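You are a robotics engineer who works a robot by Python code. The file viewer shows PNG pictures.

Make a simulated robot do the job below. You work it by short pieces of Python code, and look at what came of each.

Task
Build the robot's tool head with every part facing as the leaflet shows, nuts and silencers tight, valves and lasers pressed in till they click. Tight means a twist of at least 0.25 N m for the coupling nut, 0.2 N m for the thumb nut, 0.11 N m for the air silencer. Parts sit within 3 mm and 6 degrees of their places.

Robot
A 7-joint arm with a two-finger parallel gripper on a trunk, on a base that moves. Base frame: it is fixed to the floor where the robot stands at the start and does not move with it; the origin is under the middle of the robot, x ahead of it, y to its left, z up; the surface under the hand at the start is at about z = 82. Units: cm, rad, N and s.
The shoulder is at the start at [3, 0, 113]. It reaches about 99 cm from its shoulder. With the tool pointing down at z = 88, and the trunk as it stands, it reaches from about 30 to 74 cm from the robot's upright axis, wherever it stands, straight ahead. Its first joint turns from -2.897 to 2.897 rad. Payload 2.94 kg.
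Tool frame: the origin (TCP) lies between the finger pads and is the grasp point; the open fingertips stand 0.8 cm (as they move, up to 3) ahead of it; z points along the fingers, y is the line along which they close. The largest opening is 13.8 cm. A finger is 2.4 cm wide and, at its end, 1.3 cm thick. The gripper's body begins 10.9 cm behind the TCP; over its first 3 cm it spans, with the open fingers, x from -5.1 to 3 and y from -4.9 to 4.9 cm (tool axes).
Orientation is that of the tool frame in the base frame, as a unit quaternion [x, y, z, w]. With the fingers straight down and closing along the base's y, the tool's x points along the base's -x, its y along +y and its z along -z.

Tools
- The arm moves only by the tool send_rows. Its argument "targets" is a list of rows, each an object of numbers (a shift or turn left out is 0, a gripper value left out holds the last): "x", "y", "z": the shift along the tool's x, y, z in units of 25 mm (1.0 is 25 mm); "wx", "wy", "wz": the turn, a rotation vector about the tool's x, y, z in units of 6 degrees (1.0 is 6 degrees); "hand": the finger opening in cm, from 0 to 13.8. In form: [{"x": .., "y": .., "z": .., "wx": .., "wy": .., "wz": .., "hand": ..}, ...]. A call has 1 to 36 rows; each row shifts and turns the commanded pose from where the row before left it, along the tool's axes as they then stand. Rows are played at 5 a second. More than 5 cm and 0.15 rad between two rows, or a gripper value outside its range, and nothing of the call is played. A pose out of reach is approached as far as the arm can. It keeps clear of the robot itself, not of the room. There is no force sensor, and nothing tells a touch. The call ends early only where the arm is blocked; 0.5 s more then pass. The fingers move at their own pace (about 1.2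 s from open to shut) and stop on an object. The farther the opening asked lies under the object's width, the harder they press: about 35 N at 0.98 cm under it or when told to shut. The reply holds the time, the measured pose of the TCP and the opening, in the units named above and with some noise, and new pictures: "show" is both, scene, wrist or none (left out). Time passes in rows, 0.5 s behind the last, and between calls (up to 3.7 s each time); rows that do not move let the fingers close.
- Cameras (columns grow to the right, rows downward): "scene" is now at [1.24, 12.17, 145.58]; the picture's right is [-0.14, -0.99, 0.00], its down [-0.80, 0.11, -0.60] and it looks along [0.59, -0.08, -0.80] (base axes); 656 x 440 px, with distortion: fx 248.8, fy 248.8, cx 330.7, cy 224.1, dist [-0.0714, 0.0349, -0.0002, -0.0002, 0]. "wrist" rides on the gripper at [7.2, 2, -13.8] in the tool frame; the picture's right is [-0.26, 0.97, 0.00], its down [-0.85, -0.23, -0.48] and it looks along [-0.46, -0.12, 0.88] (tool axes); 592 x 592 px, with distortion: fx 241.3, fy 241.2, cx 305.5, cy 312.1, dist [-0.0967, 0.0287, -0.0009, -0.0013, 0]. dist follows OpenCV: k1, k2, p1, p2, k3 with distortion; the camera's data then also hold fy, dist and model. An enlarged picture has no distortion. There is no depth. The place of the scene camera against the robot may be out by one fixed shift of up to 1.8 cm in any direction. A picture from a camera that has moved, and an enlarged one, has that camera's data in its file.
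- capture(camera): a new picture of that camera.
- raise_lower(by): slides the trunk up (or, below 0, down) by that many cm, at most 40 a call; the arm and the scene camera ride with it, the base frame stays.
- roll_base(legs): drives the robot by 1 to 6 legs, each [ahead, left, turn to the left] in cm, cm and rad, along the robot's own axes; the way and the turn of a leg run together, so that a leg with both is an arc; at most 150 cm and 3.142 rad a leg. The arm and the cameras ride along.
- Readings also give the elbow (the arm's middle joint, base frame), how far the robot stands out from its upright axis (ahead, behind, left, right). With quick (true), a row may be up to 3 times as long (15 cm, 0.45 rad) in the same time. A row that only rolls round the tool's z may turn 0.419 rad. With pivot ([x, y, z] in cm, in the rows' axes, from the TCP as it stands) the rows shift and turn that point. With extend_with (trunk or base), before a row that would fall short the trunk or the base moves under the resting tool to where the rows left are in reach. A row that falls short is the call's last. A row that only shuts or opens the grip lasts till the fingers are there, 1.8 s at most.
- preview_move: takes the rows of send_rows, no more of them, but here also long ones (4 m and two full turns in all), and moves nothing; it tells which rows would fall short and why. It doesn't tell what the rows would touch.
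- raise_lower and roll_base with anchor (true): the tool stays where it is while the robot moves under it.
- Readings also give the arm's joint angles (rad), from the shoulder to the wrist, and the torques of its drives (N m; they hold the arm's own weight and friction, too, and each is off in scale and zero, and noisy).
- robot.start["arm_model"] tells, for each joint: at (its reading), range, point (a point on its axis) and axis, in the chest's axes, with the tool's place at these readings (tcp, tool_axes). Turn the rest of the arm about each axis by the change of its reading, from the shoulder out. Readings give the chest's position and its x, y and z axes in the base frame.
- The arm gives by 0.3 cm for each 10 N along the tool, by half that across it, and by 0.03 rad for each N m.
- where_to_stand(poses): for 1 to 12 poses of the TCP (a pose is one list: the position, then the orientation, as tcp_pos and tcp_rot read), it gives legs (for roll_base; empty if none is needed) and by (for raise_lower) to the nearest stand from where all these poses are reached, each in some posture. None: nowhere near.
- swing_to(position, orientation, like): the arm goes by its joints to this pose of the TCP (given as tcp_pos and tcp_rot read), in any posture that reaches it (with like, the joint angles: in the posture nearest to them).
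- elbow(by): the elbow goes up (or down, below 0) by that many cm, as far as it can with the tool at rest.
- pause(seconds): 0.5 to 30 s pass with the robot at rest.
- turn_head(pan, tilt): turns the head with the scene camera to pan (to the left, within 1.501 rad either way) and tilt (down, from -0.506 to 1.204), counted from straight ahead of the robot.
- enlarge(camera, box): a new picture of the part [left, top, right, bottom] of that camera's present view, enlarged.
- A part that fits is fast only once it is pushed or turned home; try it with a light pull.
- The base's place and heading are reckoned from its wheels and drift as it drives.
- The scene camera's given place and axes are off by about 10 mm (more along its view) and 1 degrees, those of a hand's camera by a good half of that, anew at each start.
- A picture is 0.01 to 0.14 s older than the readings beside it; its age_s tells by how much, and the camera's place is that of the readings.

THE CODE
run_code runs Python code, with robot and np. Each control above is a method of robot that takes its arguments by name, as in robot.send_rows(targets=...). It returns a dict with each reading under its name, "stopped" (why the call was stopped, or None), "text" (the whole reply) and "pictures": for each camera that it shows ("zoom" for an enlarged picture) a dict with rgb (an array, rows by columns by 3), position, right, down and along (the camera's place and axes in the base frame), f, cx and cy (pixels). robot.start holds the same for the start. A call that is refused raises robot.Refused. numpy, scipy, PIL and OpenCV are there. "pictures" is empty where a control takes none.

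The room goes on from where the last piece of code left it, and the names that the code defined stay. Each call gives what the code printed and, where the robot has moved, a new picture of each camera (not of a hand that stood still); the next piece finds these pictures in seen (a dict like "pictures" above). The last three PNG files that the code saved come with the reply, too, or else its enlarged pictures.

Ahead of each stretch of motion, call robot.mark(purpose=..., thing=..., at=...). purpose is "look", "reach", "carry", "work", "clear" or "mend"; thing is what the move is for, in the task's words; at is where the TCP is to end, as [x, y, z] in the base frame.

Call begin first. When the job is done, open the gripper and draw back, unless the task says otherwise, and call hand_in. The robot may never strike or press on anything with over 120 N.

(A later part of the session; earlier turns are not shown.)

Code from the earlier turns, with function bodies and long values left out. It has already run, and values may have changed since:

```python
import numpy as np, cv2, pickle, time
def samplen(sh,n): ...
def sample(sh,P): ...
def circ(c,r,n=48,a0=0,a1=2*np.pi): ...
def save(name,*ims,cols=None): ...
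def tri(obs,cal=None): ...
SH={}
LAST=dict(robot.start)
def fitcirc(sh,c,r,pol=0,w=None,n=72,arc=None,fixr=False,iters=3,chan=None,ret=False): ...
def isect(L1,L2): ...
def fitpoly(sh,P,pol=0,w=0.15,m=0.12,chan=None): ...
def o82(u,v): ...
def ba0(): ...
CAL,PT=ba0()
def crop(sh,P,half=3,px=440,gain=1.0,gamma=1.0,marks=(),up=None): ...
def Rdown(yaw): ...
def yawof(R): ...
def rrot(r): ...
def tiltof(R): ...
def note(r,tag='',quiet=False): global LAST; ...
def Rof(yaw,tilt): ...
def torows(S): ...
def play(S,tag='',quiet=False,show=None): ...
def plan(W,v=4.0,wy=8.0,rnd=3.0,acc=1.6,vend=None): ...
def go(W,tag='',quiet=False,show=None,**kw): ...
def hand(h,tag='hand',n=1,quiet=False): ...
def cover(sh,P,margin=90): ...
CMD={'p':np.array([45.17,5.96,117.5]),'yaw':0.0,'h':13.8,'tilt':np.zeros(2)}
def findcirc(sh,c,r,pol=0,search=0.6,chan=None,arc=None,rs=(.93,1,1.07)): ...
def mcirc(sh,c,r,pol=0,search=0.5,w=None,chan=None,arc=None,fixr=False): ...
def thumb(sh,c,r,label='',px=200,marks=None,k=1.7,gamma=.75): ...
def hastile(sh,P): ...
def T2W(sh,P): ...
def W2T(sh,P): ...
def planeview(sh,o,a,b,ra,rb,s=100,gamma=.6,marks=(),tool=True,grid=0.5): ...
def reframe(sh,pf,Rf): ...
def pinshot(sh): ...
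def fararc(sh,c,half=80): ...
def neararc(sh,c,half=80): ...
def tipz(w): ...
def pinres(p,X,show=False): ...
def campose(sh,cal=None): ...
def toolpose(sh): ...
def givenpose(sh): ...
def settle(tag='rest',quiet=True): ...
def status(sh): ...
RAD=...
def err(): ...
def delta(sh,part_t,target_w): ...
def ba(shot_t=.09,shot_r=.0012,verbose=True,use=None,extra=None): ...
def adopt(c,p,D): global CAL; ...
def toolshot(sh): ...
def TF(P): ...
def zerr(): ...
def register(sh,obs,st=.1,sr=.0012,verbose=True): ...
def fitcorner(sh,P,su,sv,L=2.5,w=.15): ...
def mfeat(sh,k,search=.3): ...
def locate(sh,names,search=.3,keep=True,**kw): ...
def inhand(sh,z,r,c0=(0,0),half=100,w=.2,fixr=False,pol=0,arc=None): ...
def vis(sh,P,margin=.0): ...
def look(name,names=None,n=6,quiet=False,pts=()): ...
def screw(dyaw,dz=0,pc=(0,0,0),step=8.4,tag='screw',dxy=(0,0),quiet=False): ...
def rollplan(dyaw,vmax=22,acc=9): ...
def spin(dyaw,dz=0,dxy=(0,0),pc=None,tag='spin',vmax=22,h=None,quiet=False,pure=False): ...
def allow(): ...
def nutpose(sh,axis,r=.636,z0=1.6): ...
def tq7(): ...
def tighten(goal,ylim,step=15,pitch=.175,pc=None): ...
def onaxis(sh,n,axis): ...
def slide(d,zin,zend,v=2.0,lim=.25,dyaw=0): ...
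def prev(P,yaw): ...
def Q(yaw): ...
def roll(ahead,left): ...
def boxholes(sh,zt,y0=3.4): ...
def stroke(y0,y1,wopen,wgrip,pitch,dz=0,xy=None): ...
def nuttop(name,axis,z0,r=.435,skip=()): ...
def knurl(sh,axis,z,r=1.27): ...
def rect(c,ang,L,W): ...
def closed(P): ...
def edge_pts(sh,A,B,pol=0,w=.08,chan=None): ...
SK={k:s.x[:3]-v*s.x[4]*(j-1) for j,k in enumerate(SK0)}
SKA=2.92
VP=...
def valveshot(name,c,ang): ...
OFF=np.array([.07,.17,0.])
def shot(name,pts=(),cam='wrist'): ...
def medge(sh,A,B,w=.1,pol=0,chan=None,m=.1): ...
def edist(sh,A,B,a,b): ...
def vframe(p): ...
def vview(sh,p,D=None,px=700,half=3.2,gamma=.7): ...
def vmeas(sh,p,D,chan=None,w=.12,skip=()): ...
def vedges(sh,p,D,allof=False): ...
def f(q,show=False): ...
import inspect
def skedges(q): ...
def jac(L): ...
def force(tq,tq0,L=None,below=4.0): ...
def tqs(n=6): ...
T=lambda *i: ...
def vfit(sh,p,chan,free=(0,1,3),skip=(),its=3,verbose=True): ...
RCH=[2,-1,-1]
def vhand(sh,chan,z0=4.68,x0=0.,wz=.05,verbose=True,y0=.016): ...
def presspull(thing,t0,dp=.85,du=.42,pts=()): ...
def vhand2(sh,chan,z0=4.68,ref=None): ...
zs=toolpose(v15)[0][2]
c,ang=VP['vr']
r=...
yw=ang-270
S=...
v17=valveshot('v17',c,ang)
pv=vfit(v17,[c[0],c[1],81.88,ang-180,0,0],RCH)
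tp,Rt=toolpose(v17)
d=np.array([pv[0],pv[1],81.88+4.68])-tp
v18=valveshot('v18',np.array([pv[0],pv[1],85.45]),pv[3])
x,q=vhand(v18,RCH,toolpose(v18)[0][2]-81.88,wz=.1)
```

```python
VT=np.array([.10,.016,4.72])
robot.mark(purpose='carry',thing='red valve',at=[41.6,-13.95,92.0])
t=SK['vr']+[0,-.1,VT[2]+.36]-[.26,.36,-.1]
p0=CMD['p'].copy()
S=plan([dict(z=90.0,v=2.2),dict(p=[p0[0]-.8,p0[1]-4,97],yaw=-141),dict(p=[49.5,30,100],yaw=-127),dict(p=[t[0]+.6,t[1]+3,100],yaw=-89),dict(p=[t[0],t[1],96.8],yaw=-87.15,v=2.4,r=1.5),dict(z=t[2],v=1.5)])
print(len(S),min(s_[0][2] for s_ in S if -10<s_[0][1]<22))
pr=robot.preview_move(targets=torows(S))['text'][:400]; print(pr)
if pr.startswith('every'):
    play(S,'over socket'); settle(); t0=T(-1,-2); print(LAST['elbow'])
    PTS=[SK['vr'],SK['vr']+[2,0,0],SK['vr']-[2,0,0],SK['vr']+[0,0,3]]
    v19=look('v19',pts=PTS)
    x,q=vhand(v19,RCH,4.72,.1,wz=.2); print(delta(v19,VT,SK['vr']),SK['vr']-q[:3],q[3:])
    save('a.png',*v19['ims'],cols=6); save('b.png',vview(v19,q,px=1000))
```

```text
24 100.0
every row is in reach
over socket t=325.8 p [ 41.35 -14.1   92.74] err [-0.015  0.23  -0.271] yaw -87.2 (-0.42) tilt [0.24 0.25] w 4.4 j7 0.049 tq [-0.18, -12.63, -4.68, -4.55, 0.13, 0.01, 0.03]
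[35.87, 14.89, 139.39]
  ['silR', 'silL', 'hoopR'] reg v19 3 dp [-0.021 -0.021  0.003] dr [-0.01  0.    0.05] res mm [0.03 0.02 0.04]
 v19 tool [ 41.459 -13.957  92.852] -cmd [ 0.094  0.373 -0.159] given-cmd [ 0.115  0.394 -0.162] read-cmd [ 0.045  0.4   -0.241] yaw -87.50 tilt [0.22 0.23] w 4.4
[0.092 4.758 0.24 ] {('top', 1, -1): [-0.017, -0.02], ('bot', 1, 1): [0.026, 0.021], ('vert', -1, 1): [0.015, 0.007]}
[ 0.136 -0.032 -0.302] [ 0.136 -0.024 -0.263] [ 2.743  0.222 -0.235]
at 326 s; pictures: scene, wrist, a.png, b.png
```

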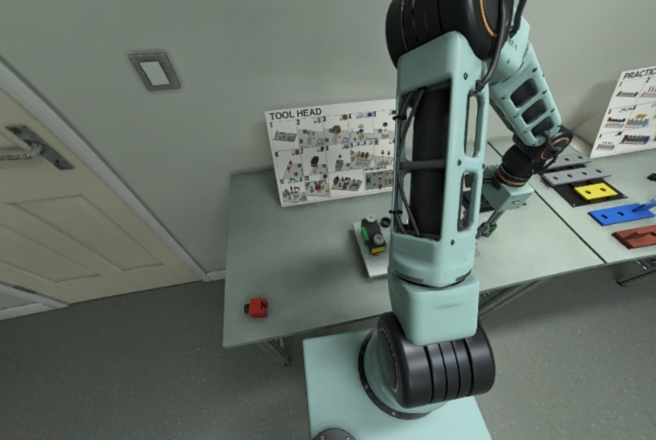

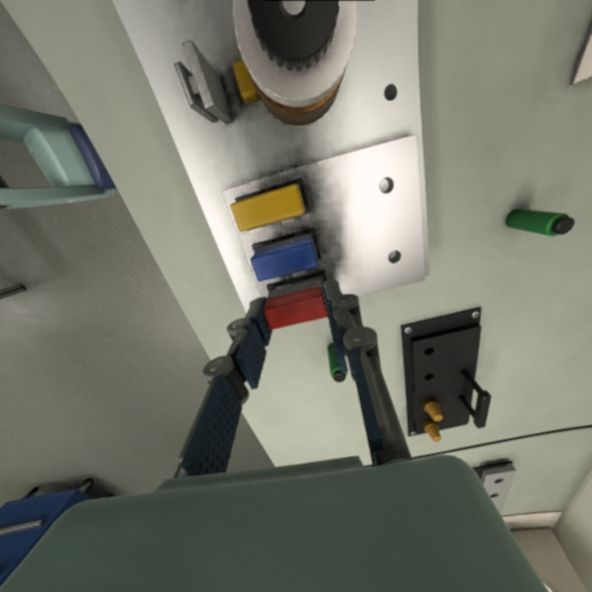

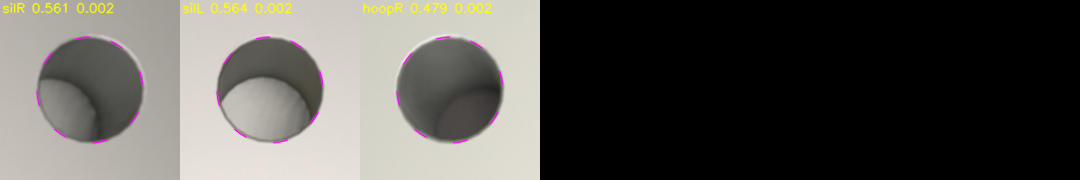

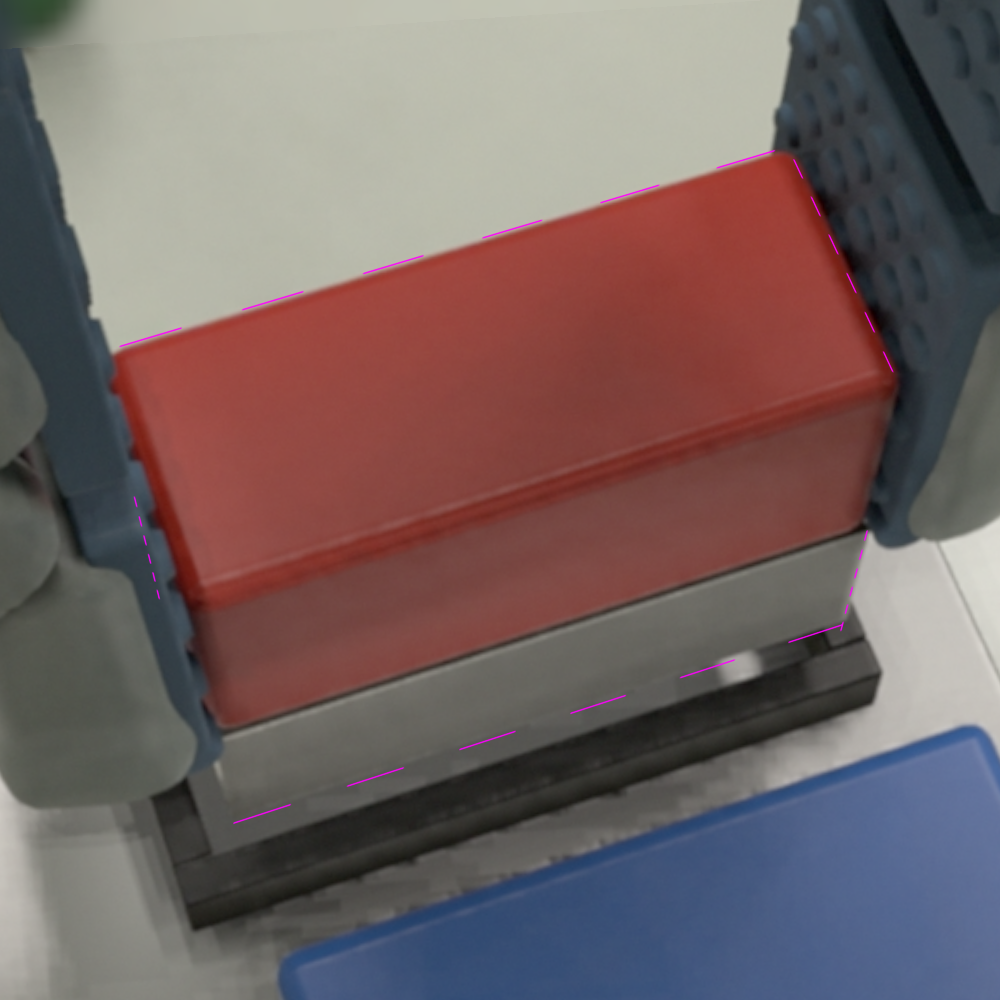

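```python
EXTRA=[np.array(p) for p in ([38.8,.7,89.8],[38.8,.7,86],[55.9,-36.2,85],[56.1,-41,85],[60.5,-32,88],[60.7,-37,88],[64.8,-12.7,87.5],[64.8,-12.7,82],[44.2,-25.3,87])]
for P in EXTRA:
    if vis(v19,P): cover(v19,P,15)
p0=CMD['p'].copy(); VT=np.array([.095,.016,4.74])
go([dict(p=p0+[.15,-.03,-.08],yaw=CMD['yaw']+.3,v=.4,r=.05),dict(z=p0[2]-.85,v=.5)],'enter'); settle()
v20=look('v20',pts=PTS); dd=delta(v20,VT,SK['vr']-[0,0,.6]); print(dd,force(T(-1,-2),t0)[0])
x,q=vhand(v20,RCH,4.74,.1,wz=1,verbose=False); save('b.png',vview(v20,q,px=800))
```

```text
enter t=327.0 p [ 41.65 -14.19  92.02] err [ 0.135  0.17  -0.141] yaw -86.9 (-0.07) tilt [0.24 0.25] w 4.4 j7 0.037 tq [-0.32, -12.83, -4.77, -4.5, 0.08, -0.22, 0.08]
  ['silR', 'silL', 'hoopR'] reg v20 3 dp [-0.04   0.017 -0.058] dr [0.01 0.01 0.04] res mm [0.02 0.04 0.03]
 v20 tool [ 41.636 -14.014  92.122] -cmd [ 0.121  0.345 -0.039] given-cmd [0.162 0.329 0.019] read-cmd [ 0.195  0.34  -0.131] yaw -87.00 tilt [0.23 0.16] w 4.4
[-0.041  0.036 -0.151] [ 0.2 -0.5 -0.3]
at 327 s; pictures: scene, wrist, b.png
```

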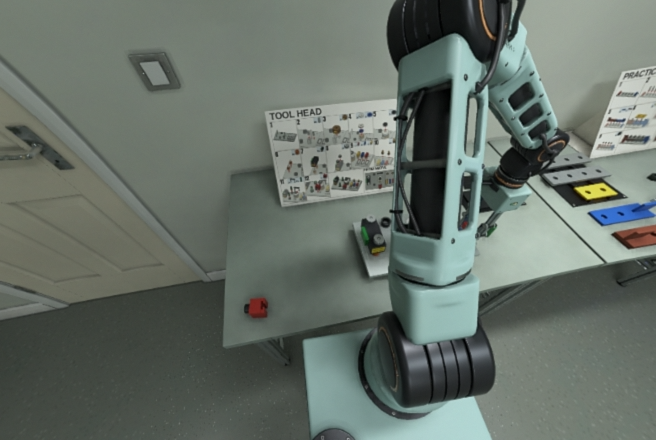

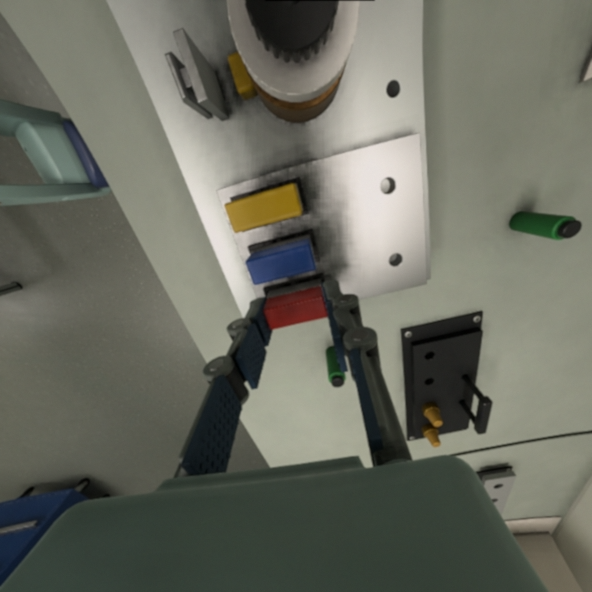

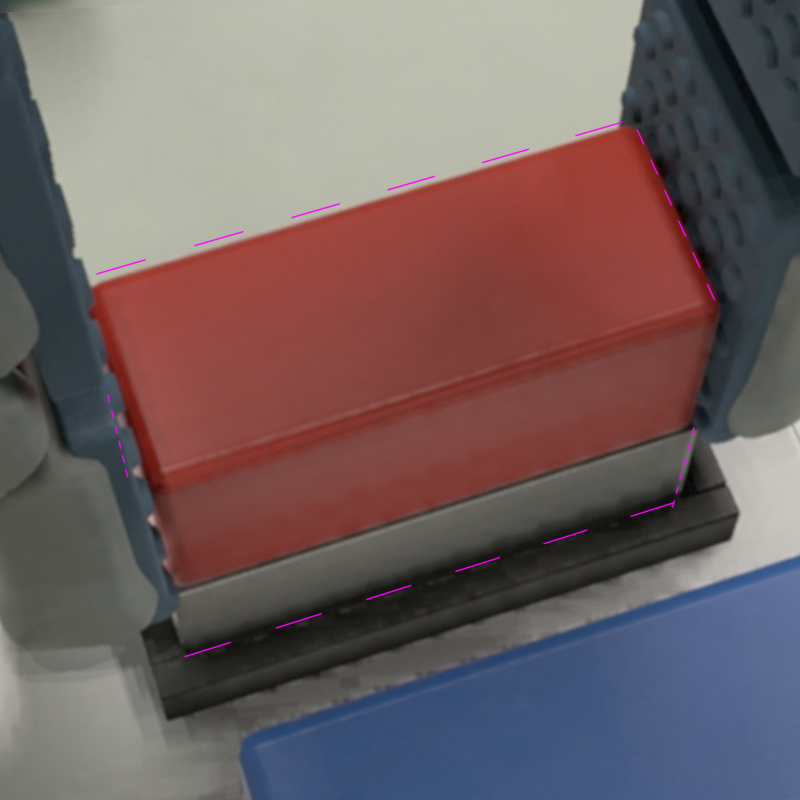

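```python
def presspull(thing,t0,part,seat,dp=.85,du=.27,pts=()):
    robot.mark(purpose='work',thing=thing,at=[float(v) for v in np.round(LAST['tcp_pos'],1)])
    go([dict(z=CMD['p'][2]-dp,v=.8)],'press'); a=look('press',pts=pts); print(delta(a,part,seat),'force',force(T(-1),t0)[0])
    zs=toolpose(a)[0][2]
    go([dict(z=zs+.1,v=1.2),dict(z=zs+du,v=.25)],'pull'); settle(); b=look('pull',pts=pts); print(delta(b,part,seat),'force',force(T(-1,-2),t0)[0])
    print('moved',toolpose(b)[0]-toolpose(a)[0]); return zs,a,b
zs,a,b=presspull('red valve',t0,VT,SK['vr']-[0,0,.6],pts=PTS)
save('b.png',vview(b,[*T2W(b,VT),SKA,0,0],px=800))
```

```text
press t=328.1 p [ 41.51 -14.22  92.04] err [-0.005  0.14   0.729] yaw -86.9 (-0.07) tilt [0.16 0.17] w 4.4 j7 0.037 tq [0.63, -7.2, -1.07, -2.85, 0.63, -0.9, 0.09]
  ['silR', 'silL', 'hoopR'] reg press 3 dp [-0.058  0.052 -0.065] dr [0.   0.01 0.05] res mm [0.04 0.03 0.02]
 press tool [ 41.594 -13.973  92.014] -cmd [0.079 0.387 0.704] given-cmd [0.137 0.335 0.769] read-cmd [0.065 0.31  0.729] yaw -87.04 tilt [0.15 0.18] w 4.4
[ 0.008 -0.007 -0.044] force [  2.3  -3.1 -19.2]
pull t=328.7 p [ 41.52 -14.22  92.04] err [ 0.005  0.14  -0.244] yaw -86.9 (-0.07) tilt [0.16 0.17] w 4.4 j7 0.04 tq [-1.04, -15.12, -4.97, -8.16, 0.92, -0.06, 0.09]
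  ['silR', 'silL', 'hoopR'] reg pull 3 dp [-0.055  0.06  -0.066] dr [0.   0.01 0.05] res mm [0.03 0.03 0.03]
 pull tool [ 41.601 -13.974  92.015] -cmd [ 0.086  0.386 -0.269] given-cmd [ 0.141  0.326 -0.204] read-cmd [ 0.075  0.31  -0.244] yaw -87.02 tilt [0.07 0.18] w 4.4
[ 0.007 -0.007 -0.045] force [ 3.6 -0.2  5.9]
moved [ 0.008 -0.001  0.001]
at 329 s; pictures: scene, wrist, b.png
```

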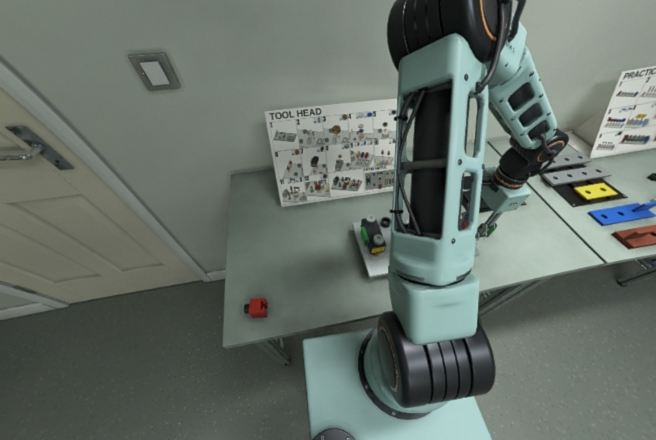

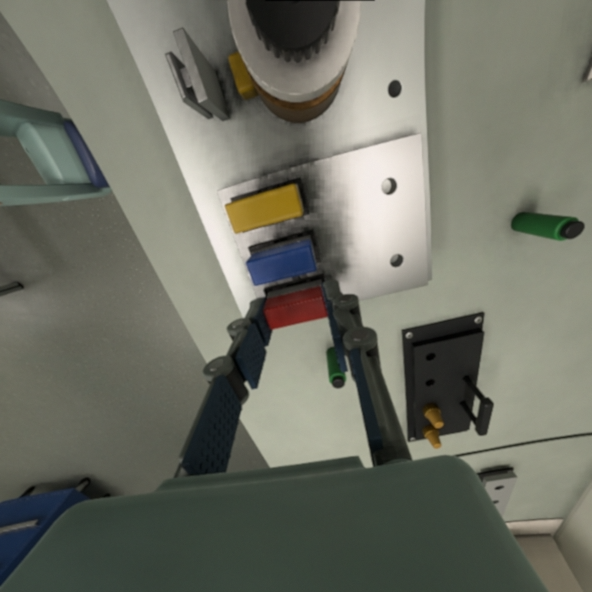

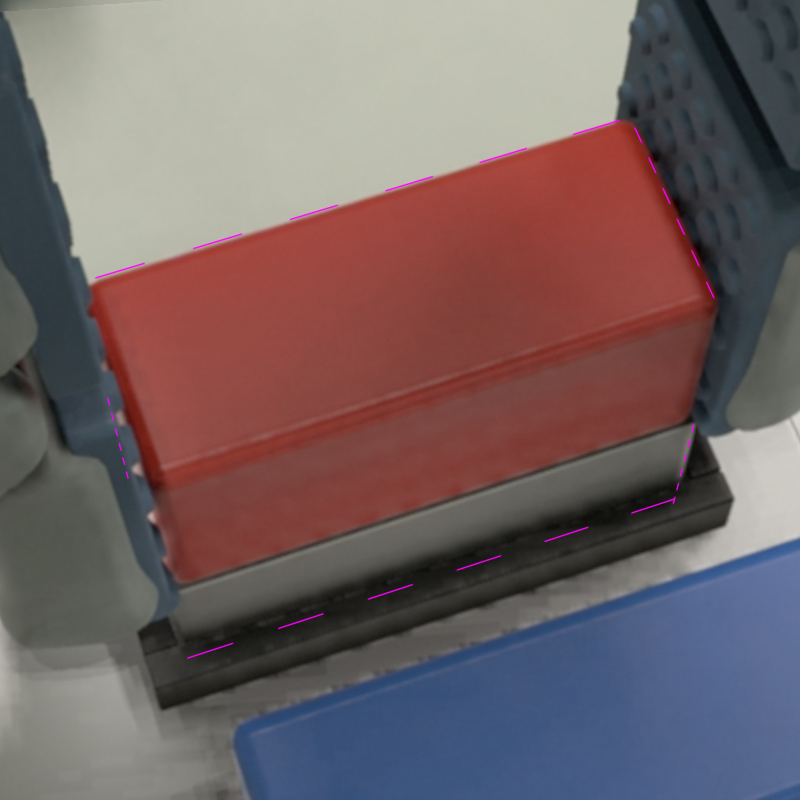

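```python
robot.mark(purpose='clear',thing='red valve',at=[41.6,-13.95,96])
go([dict(z=zs+.06,v=1.0)],'relax'); hand(5.6)
ims=[]
for nm in ('w0','w2','w3b','k1','b4','v19'):
    sh=SH[nm]; P=np.array([57.5,-36.5,85.]); print(nm,np.round(campose(sh)[0],1),hastile(sh,np.array([55.9,-36.2,85])),hastile(sh,np.array([56.1,-41,85])),hastile(sh,np.array([60.5,-34,88])))
    ims.append(crop(sh,P,8,590,gamma=.6))
save('a.png',*ims,cols=3)
```

```text
relax t=329.6 p [ 41.52 -14.22  92.04] err [ 0.005  0.14  -0.034] yaw -86.9 (-0.07) tilt [0.16 0.17] w 4.4 j7 0.038 tq [-0.11, -13.25, -4.11, -6.59, 0.65, -0.04, 0.1]
hand t=330.4 p [ 41.66 -14.24  91.93] err [ 0.145  0.12  -0.144] yaw -86.9 (-0.07) tilt [0.16 0.17] w 5.62 j7 0.04 tq [0.14, -12.81, -4.56, -4.1, 0.09, 0.09, 0.03]
w0 [ 37.2   8.7 131.4] True True True
w2 [ 48.9  -5.7 113.4] True True True
w3b [ 57.7 -18.5 107.8] True False False
k1 [ 31.9 -29.6 101.4] True True True
b4 [ 36.8   3.3 103.9] True True True
v19 [ 43.8  -5.9 106.9] True True True
at 330 s; pictures: scene, wrist, a.png
```

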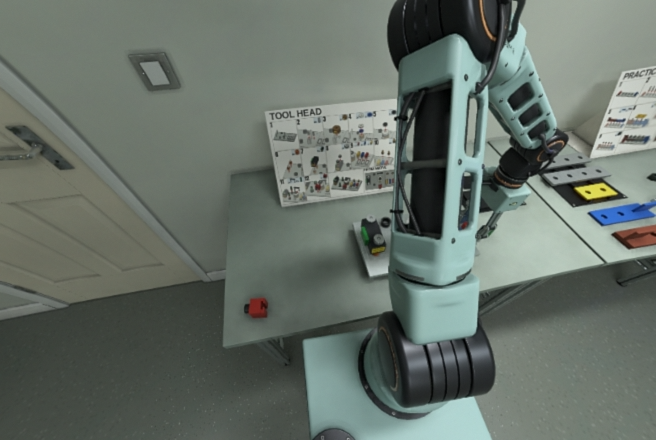

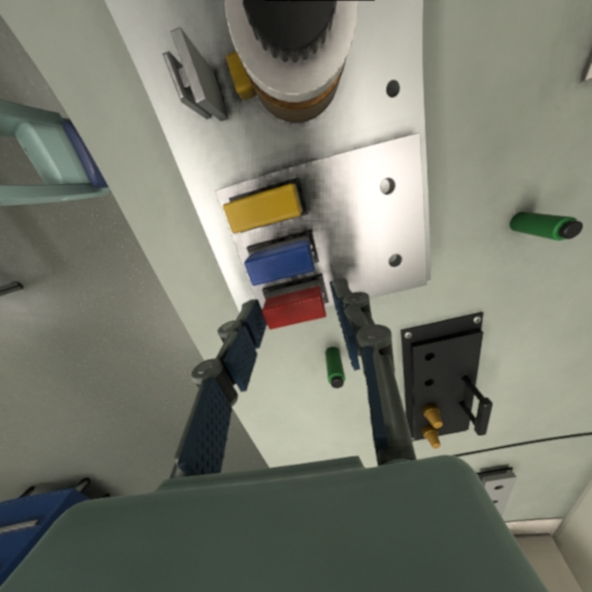

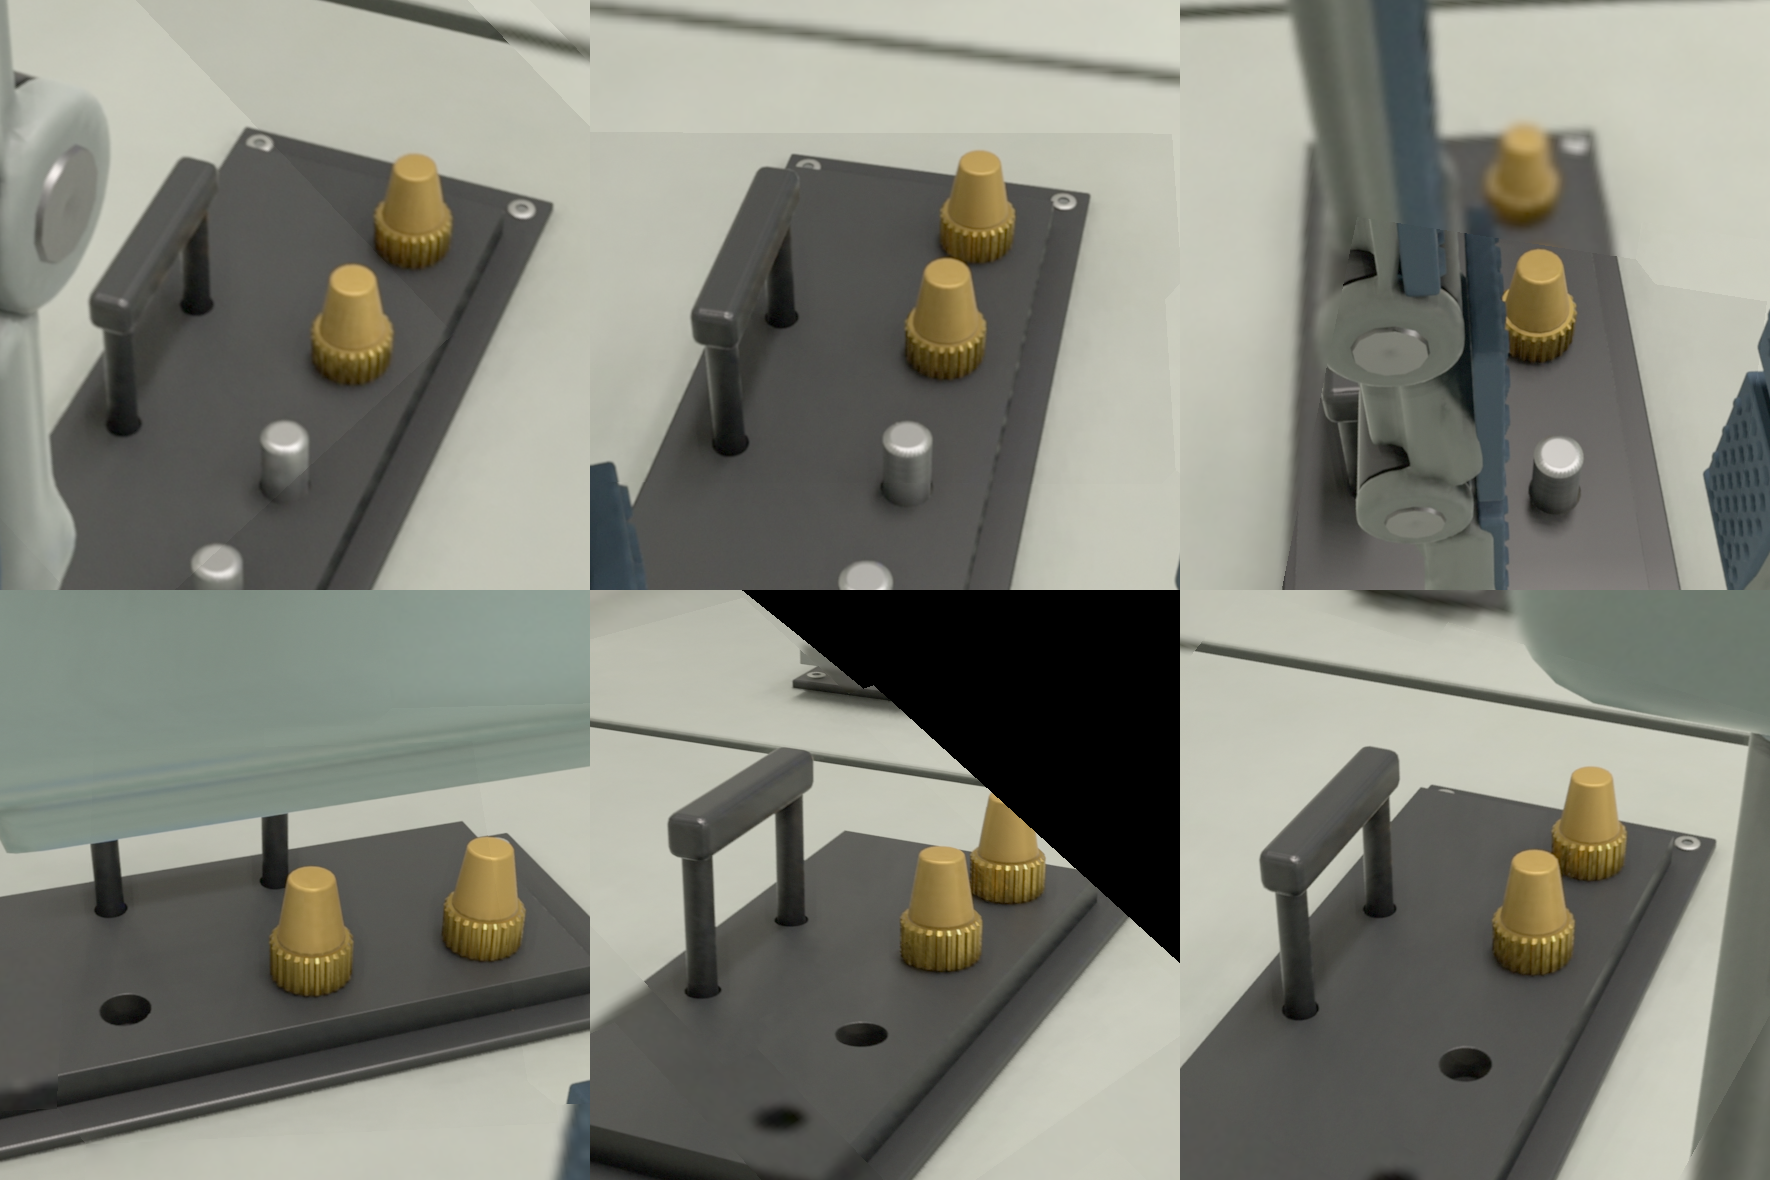

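```python
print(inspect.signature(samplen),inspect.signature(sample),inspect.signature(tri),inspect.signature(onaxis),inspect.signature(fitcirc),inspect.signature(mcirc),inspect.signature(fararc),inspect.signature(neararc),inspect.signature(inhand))
def vcam(sh,P):
    c,_=campose(sh); a=np.array(P,float)-c; D=np.linalg.norm(a); a/=D; r=np.cross(a,[0,0,1]); r/=np.linalg.norm(r); dn=np.cross(a,r); return c,a,r,dn,D
def cray(sh,P,half,px,u,v):
    c,a,r,dn,D=vcam(sh,P); d=a*D+r*(u-px/2)/px*2*half+dn*(v-px/2)/px*2*half; return c,d/np.linalg.norm(d)
def rtri(rays):
    A=sum(np.eye(3)-np.outer(d,d) for c,d in rays); b=sum((np.eye(3)-np.outer(d,d))@c for c,d in rays); X=np.linalg.solve(A,b)
    return X,np.round([np.linalg.norm(np.cross(X-c,d)) for c,d in rays],3)
def rz(ray,z): c,d=ray; return c+d*(z-c[2])/d[2]
P=np.array([57.5,-36.5,85.]); R_=lambda nm,u,v:cray(SH[nm],P,8,590,u%590,v%590)
obs={'s1top':[('w0',353,278),('w2',947,270),('w3b',1540,265),('k1',312,877),('b4',942,855),('v19',1535,861)],
's2top':[('w0',415,167),('w2',980,162),('k1',490,847),('v19',1592,776)],
'legL':[('w0',124,424),('w2',730,443),('k1',111,908),('b4',703,989),('v19',1300,1008)],
'legR':[('w0',198,304),('w2',782,317),('k1',276,880),('b4',792,919),('v19',1380,907)],
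'hole':[('k1',125,1009),('b4',861,1034),('v19',1465,1063)]}
for k,o in obs.items(): print(k,*rtri([R_(*x) for x in o]))
```

```text
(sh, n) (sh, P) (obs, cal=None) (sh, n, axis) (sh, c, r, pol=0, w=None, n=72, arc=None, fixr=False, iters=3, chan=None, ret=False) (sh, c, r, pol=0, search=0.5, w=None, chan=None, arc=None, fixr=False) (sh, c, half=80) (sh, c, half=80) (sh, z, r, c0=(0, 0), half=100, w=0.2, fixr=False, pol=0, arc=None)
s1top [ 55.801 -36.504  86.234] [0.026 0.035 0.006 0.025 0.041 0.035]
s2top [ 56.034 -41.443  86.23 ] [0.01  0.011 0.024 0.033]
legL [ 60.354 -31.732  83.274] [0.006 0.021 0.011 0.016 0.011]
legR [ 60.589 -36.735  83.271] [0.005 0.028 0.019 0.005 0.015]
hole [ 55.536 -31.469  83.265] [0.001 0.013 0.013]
at 330 s; pictures: none, as the robot has not moved
```

```python
SIL=[np.array([55.801,-36.504,86.23]),np.array([56.034,-41.443,86.23])]; HZ=83.27
HOOP0=[np.array([60.354,-31.732,83.27]),np.array([60.589,-36.735,83.27])]
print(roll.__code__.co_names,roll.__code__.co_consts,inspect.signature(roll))
go([dict(z=94.5,v=2.2),dict(z=97.0,v=2.2)],'up')
robot.mark(purpose='reach',thing='air silencer',at=[55.8,-36.5,86.5])
roll(-4.2,-16.0); settle()
print(LAST['robot x, y, heading'],LAST['elbow'],CMD,LAST['joint angles'])
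m3=shot('m3'); register(m3,[],verbose=False); status(m3)
print([k for k in PT if vis(m3,PT[k])])
```

```text
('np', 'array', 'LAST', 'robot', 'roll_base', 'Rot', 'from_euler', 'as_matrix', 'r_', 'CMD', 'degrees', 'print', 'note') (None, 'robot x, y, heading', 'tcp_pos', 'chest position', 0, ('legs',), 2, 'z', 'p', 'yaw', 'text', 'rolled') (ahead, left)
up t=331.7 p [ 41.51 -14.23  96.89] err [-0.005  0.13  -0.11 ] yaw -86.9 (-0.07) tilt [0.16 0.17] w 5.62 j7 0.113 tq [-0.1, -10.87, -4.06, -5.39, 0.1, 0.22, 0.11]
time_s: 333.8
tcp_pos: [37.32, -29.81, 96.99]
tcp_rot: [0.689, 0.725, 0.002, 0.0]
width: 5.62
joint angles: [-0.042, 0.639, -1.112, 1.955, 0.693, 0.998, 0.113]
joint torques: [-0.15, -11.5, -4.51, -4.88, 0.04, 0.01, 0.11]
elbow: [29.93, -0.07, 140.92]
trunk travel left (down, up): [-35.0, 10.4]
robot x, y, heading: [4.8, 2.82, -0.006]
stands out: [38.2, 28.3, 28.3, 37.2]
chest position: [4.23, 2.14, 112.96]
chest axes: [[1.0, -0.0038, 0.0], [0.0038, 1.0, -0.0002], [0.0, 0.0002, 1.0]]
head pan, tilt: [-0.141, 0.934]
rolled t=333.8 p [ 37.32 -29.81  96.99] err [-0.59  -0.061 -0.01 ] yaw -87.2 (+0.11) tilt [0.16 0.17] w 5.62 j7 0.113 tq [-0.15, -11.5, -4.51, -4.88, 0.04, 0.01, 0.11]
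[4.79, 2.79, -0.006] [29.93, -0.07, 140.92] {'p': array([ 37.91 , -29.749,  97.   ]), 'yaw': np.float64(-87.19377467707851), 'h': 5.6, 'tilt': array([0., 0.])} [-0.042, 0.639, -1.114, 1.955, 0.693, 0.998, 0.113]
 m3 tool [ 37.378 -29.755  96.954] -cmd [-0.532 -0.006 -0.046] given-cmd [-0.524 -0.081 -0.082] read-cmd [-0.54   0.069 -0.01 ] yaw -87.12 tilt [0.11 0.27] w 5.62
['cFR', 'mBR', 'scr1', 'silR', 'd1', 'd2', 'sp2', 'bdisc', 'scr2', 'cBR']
at 334 s; pictures: scene, wrist
```

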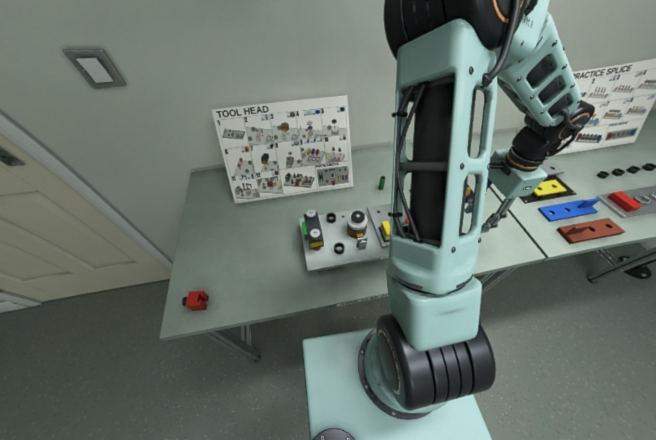

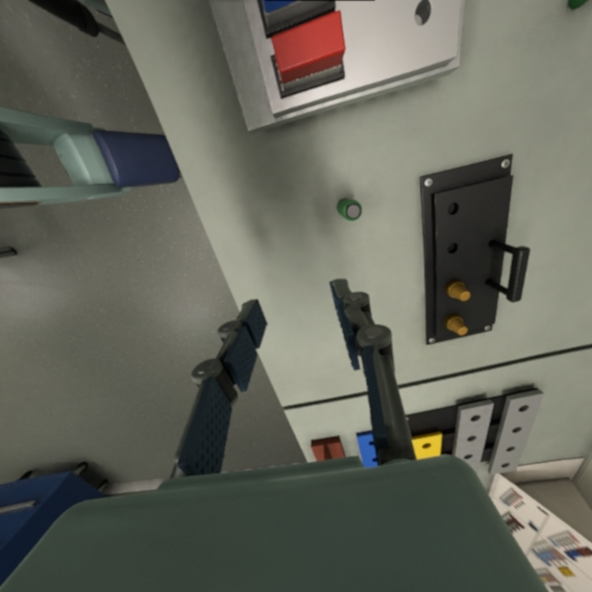

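```python
print({k:np.round(PT[k],3).tolist() for k in ('cFR','mBR','scr1','scr2','cBR','silR','d1','d2')}, RAD.keys() if isinstance(RAD,dict) else RAD, OFF)
m3=look('m3',names=['cFR','silR','scr1','scr2'],pts=SIL+[HOOP0[0]+[0,0,3],HOOP0[1]+[0,0,3],np.array([44.2,-25.3,87])])
save('a.png',*m3['ims'],cols=6)
save('b.png',crop(m3,np.array([57.5,-36.5,85.]),8,1200,gamma=.6,marks=[circ(s,.55) for s in SIL]+[circ(h,.5) for h in HOOP0]))
```

```text
{'cFR': [35.782, -16.427, 85.854], 'mBR': [53.107, -15.983, 87.44], 'scr1': [53.351, -24.518, 82.574], 'scr2': [61.7, -24.2, 82.57], 'cBR': [53.729, -15.574, 85.83], 'silR': [50.076, -12.644, 87.226], 'd1': [55.408, -27.103, 85.072], 'd2': [55.647, -31.618, 85.066]} dict_keys(['dowL', 'dowR', 'hoopL', 'hoopR', 'silL', 'silR', 'ptop', 'p1top', 'cnut', 'tn1', 'tn2', 'white', 'sp2', 'bdisc', 'boxA', 'boxB', 'brown', 'p2top', 'lasF', 'lasB', 'cFL', 'cBL', 'cFR']) [0.07 0.17 0.  ]
Traceback (most recent call last):
  File "code128", line 2, in <module>
    m3=look('m3',names=['cFR','silR','scr1','scr2'],pts=SIL+[HOOP0[0]+[0,0,3],HOOP0[1]+[0,0,3],np.array([44.2,-25.3,87])])
  File "code47", line 16, in look
    c,_=campose(sh); ks.sort(key=lambda k:np.linalg.norm(PT[k]-c)*(1+np.hypot(*tocam(sh,PT[k]))**2*.3)); sh['ims']=locate(sh,ks[:n+1]); status(sh); return sh
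                                                                                                                   ~~~~~~^^^^^^^^^^^^^
  File "code38", line 17, in locate
    if len(RAD[k])>2 and RAD[k][2]=='far':
           ~~~^^^
KeyError: 'scr1'
at 334 s; pictures: 1065_zoom.png, 1066_zoom.png, 1067_zoom.png
```

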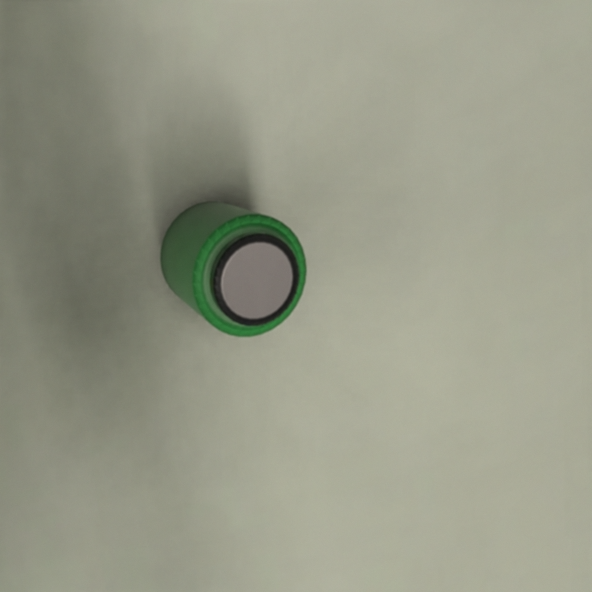

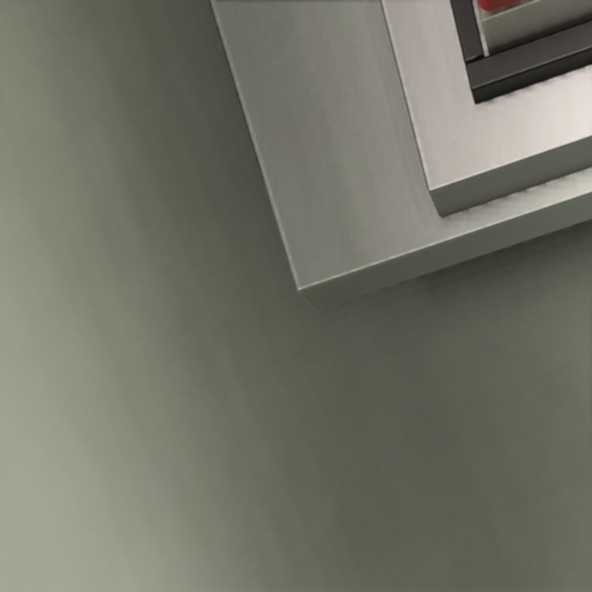

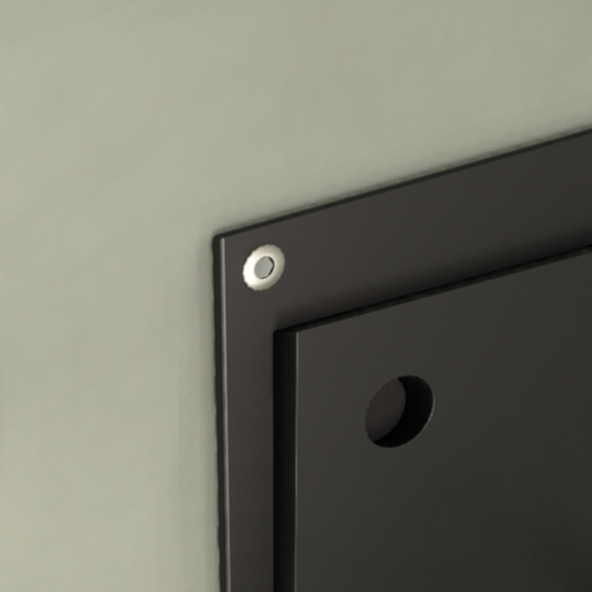

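```python
print(RAD)
m3=look('m3',names=['cFR','silR'],pts=SIL+[HOOP0[0]+[0,0,3],HOOP0[1]+[0,0,3],np.array([44.2,-25.3,87]),PT['scr1'],PT['scr2'],np.array([55.5,-29,83.3])])
if m3['ims']: save('a.png',*m3['ims'],cols=6)
save('b.png',crop(m3,np.array([57.5,-33.5,85.]),10,1400,gamma=.6,marks=[circ(s,.55) for s in SIL]+[circ(h,.5) for h in HOOP0]+[circ(np.array([55.536,-31.469,83.265]),.65),circ(PT['scr1'],.2)]))
```

```text
{'dowL': (0.648, 1), 'dowR': (0.648, 1), 'hoopL': (0.467, 1), 'hoopR': (0.467, 1), 'silL': (0.55, 1), 'silR': (0.55, 1), 'ptop': (0.487, -1), 'p1top': (0.296, -1), 'cnut': (0.624, 1), 'tn1': (0.422, 1), 'tn2': (0.422, 1), 'white': (0.648, 1), 'sp2': (0.437, 1), 'bdisc': (0.655, 1), 'boxA': (0.46, 1), 'boxB': (0.46, 1), 'brown': (0.65, 1), 'p2top': (0.296, 0), 'lasF': (1.483, 1, 'far'), 'lasB': (1.483, 1, 'far'), 'cFL': (0, 0, 'corner'), 'cBL': (0, 0, 'corner'), 'cFR': (0, 0, 'corner')}
  ['cFR', 'silR'] reg m3 2 dp [-0.007 -0.059 -0.048] dr [-0.03  0.01 -0.02] res mm [0.   0.01]
 m3 tool [ 37.379 -29.889  96.87 ] -cmd [-0.531 -0.14  -0.13 ] given-cmd [-0.524 -0.081 -0.082] read-cmd [-0.54   0.069 -0.01 ] yaw -87.14 tilt [0.1  0.25] w 5.62
at 334 s; pictures: a.png, b.png
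```

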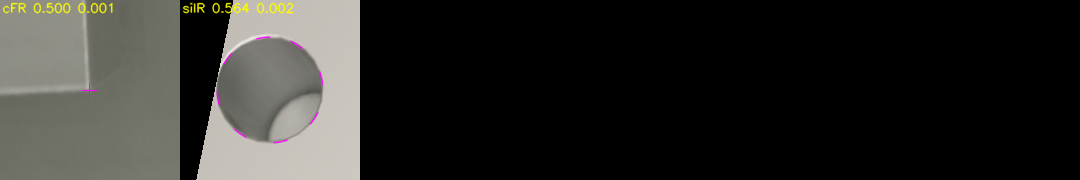

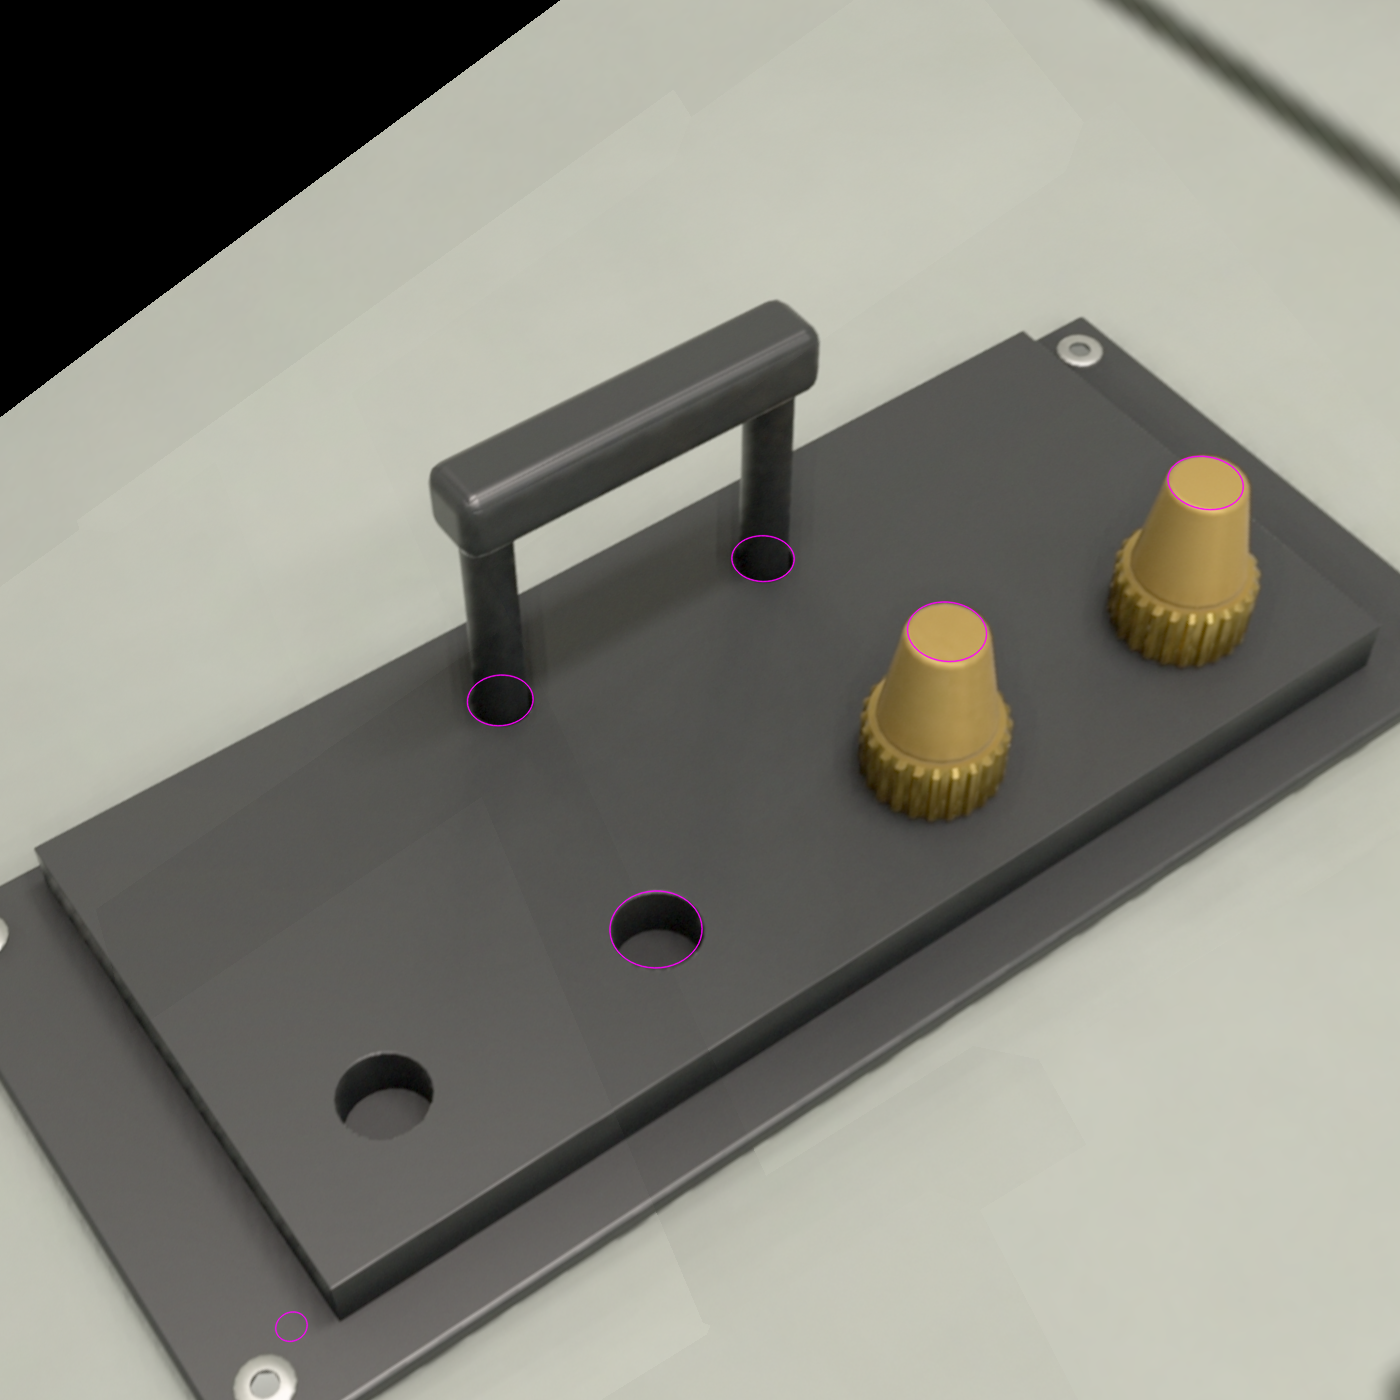

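```python
OFF=np.array([.07,.05,0]); CMD['p']=toolpose(m3)[0]+[0,0,.03]; CMD['yaw']=-87.2
PT['hh1']=np.array([55.536,-31.469,83.265]); RAD['hh1']=(.65,1)
s=SIL[0]
S=plan([dict(p=[s[0]-3,s[1]+1,93.5],yaw=-10,h=3.3),dict(p=[s[0],s[1],91.2],yaw=3,v=2.5,r=1.5),dict(z=89.3,v=1.5)],wy=14)
print(len(S),robot.preview_move(targets=torows(S))['text'][:300])
play(S,'over silencer'); settle()
a1=shot('a1',[s,s-[0,0,2]]); register(a1,[],verbose=False); status(a1)
r=fitcirc(a1,s,.6,0,w=.2,arc=fararc(a1,s,100),chan=[1,0,-1]); print(r)
save('b.png',crop(a1,s-[0,0,1.2],3,900,gamma=.6,marks=[circ(s,.55),circ(s-[0,0,1.8],1.08),circ(s-[0,0,2.96],1.08)]))
```

```text
10 every row is in reach
Traceback (most recent call last):
  File "code130", line 6, in <module>
    play(S,'over silencer'); settle()
    ~~~~^^^^^^^^^^^^^^^^^^^
Refused: row 2 steps farther than a row can; nothing moved
at 334 s; pictures: scene, wrist
```

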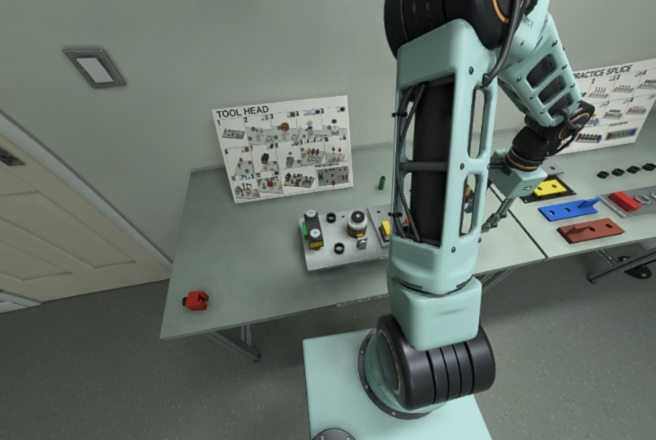

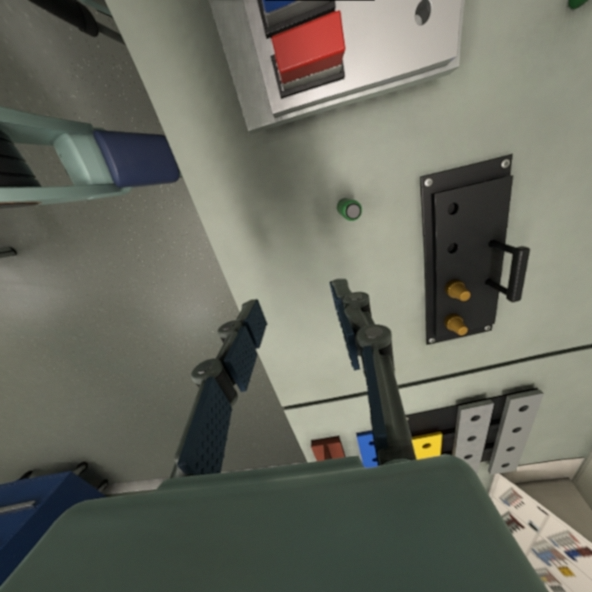

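```python
S=plan([dict(p=[s[0]-3,s[1]+1,93.5],yaw=-10,h=3.3),dict(p=[s[0],s[1],91.2],yaw=3,v=2.5,r=1.5),dict(z=89.3,v=1.5)])
print(len(S),robot.preview_move(targets=torows(S))['text'][:300])
play(S,'over silencer'); settle()
a1=shot('a1',[s,s-[0,0,2]]); register(a1,[],verbose=False); status(a1)
save('b.png',crop(a1,s-[0,0,1.2],3,900,gamma=.6,marks=[circ(s,.55),circ(s-[0,0,1.8],1.08),circ(s-[0,0,2.96],1.08)]))
r=fitcirc(a1,s,.6,0,w=.2,arc=fararc(a1,s,100),chan=[1,0,-1]); print(r)
```

```text
16 every row is in reach
over silencer t=338.0 p [ 55.78 -36.49  89.3 ] err [-0.021  0.014  0.   ] yaw 3.0 (-0.14) tilt [0.21 0.58] w 3.27 j7 -1.033 tq [-0.14, -20.76, -2.97, -5.72, 0.15, 0.04, 0.06]
 a1 tool [ 55.823 -36.444  89.308] -cmd [0.022 0.06  0.008] given-cmd [-0.025  0.025  0.026] read-cmd [ 0.069  0.094 -0.01 ] yaw 2.86 tilt [0.33 0.47] w 3.27
(array([ 55.686, -36.512,  86.23 ]), np.float64(0.6096437271549398), np.float64(0.0021229970763863267))
at 338 s; pictures: scene, wrist, b.png
```

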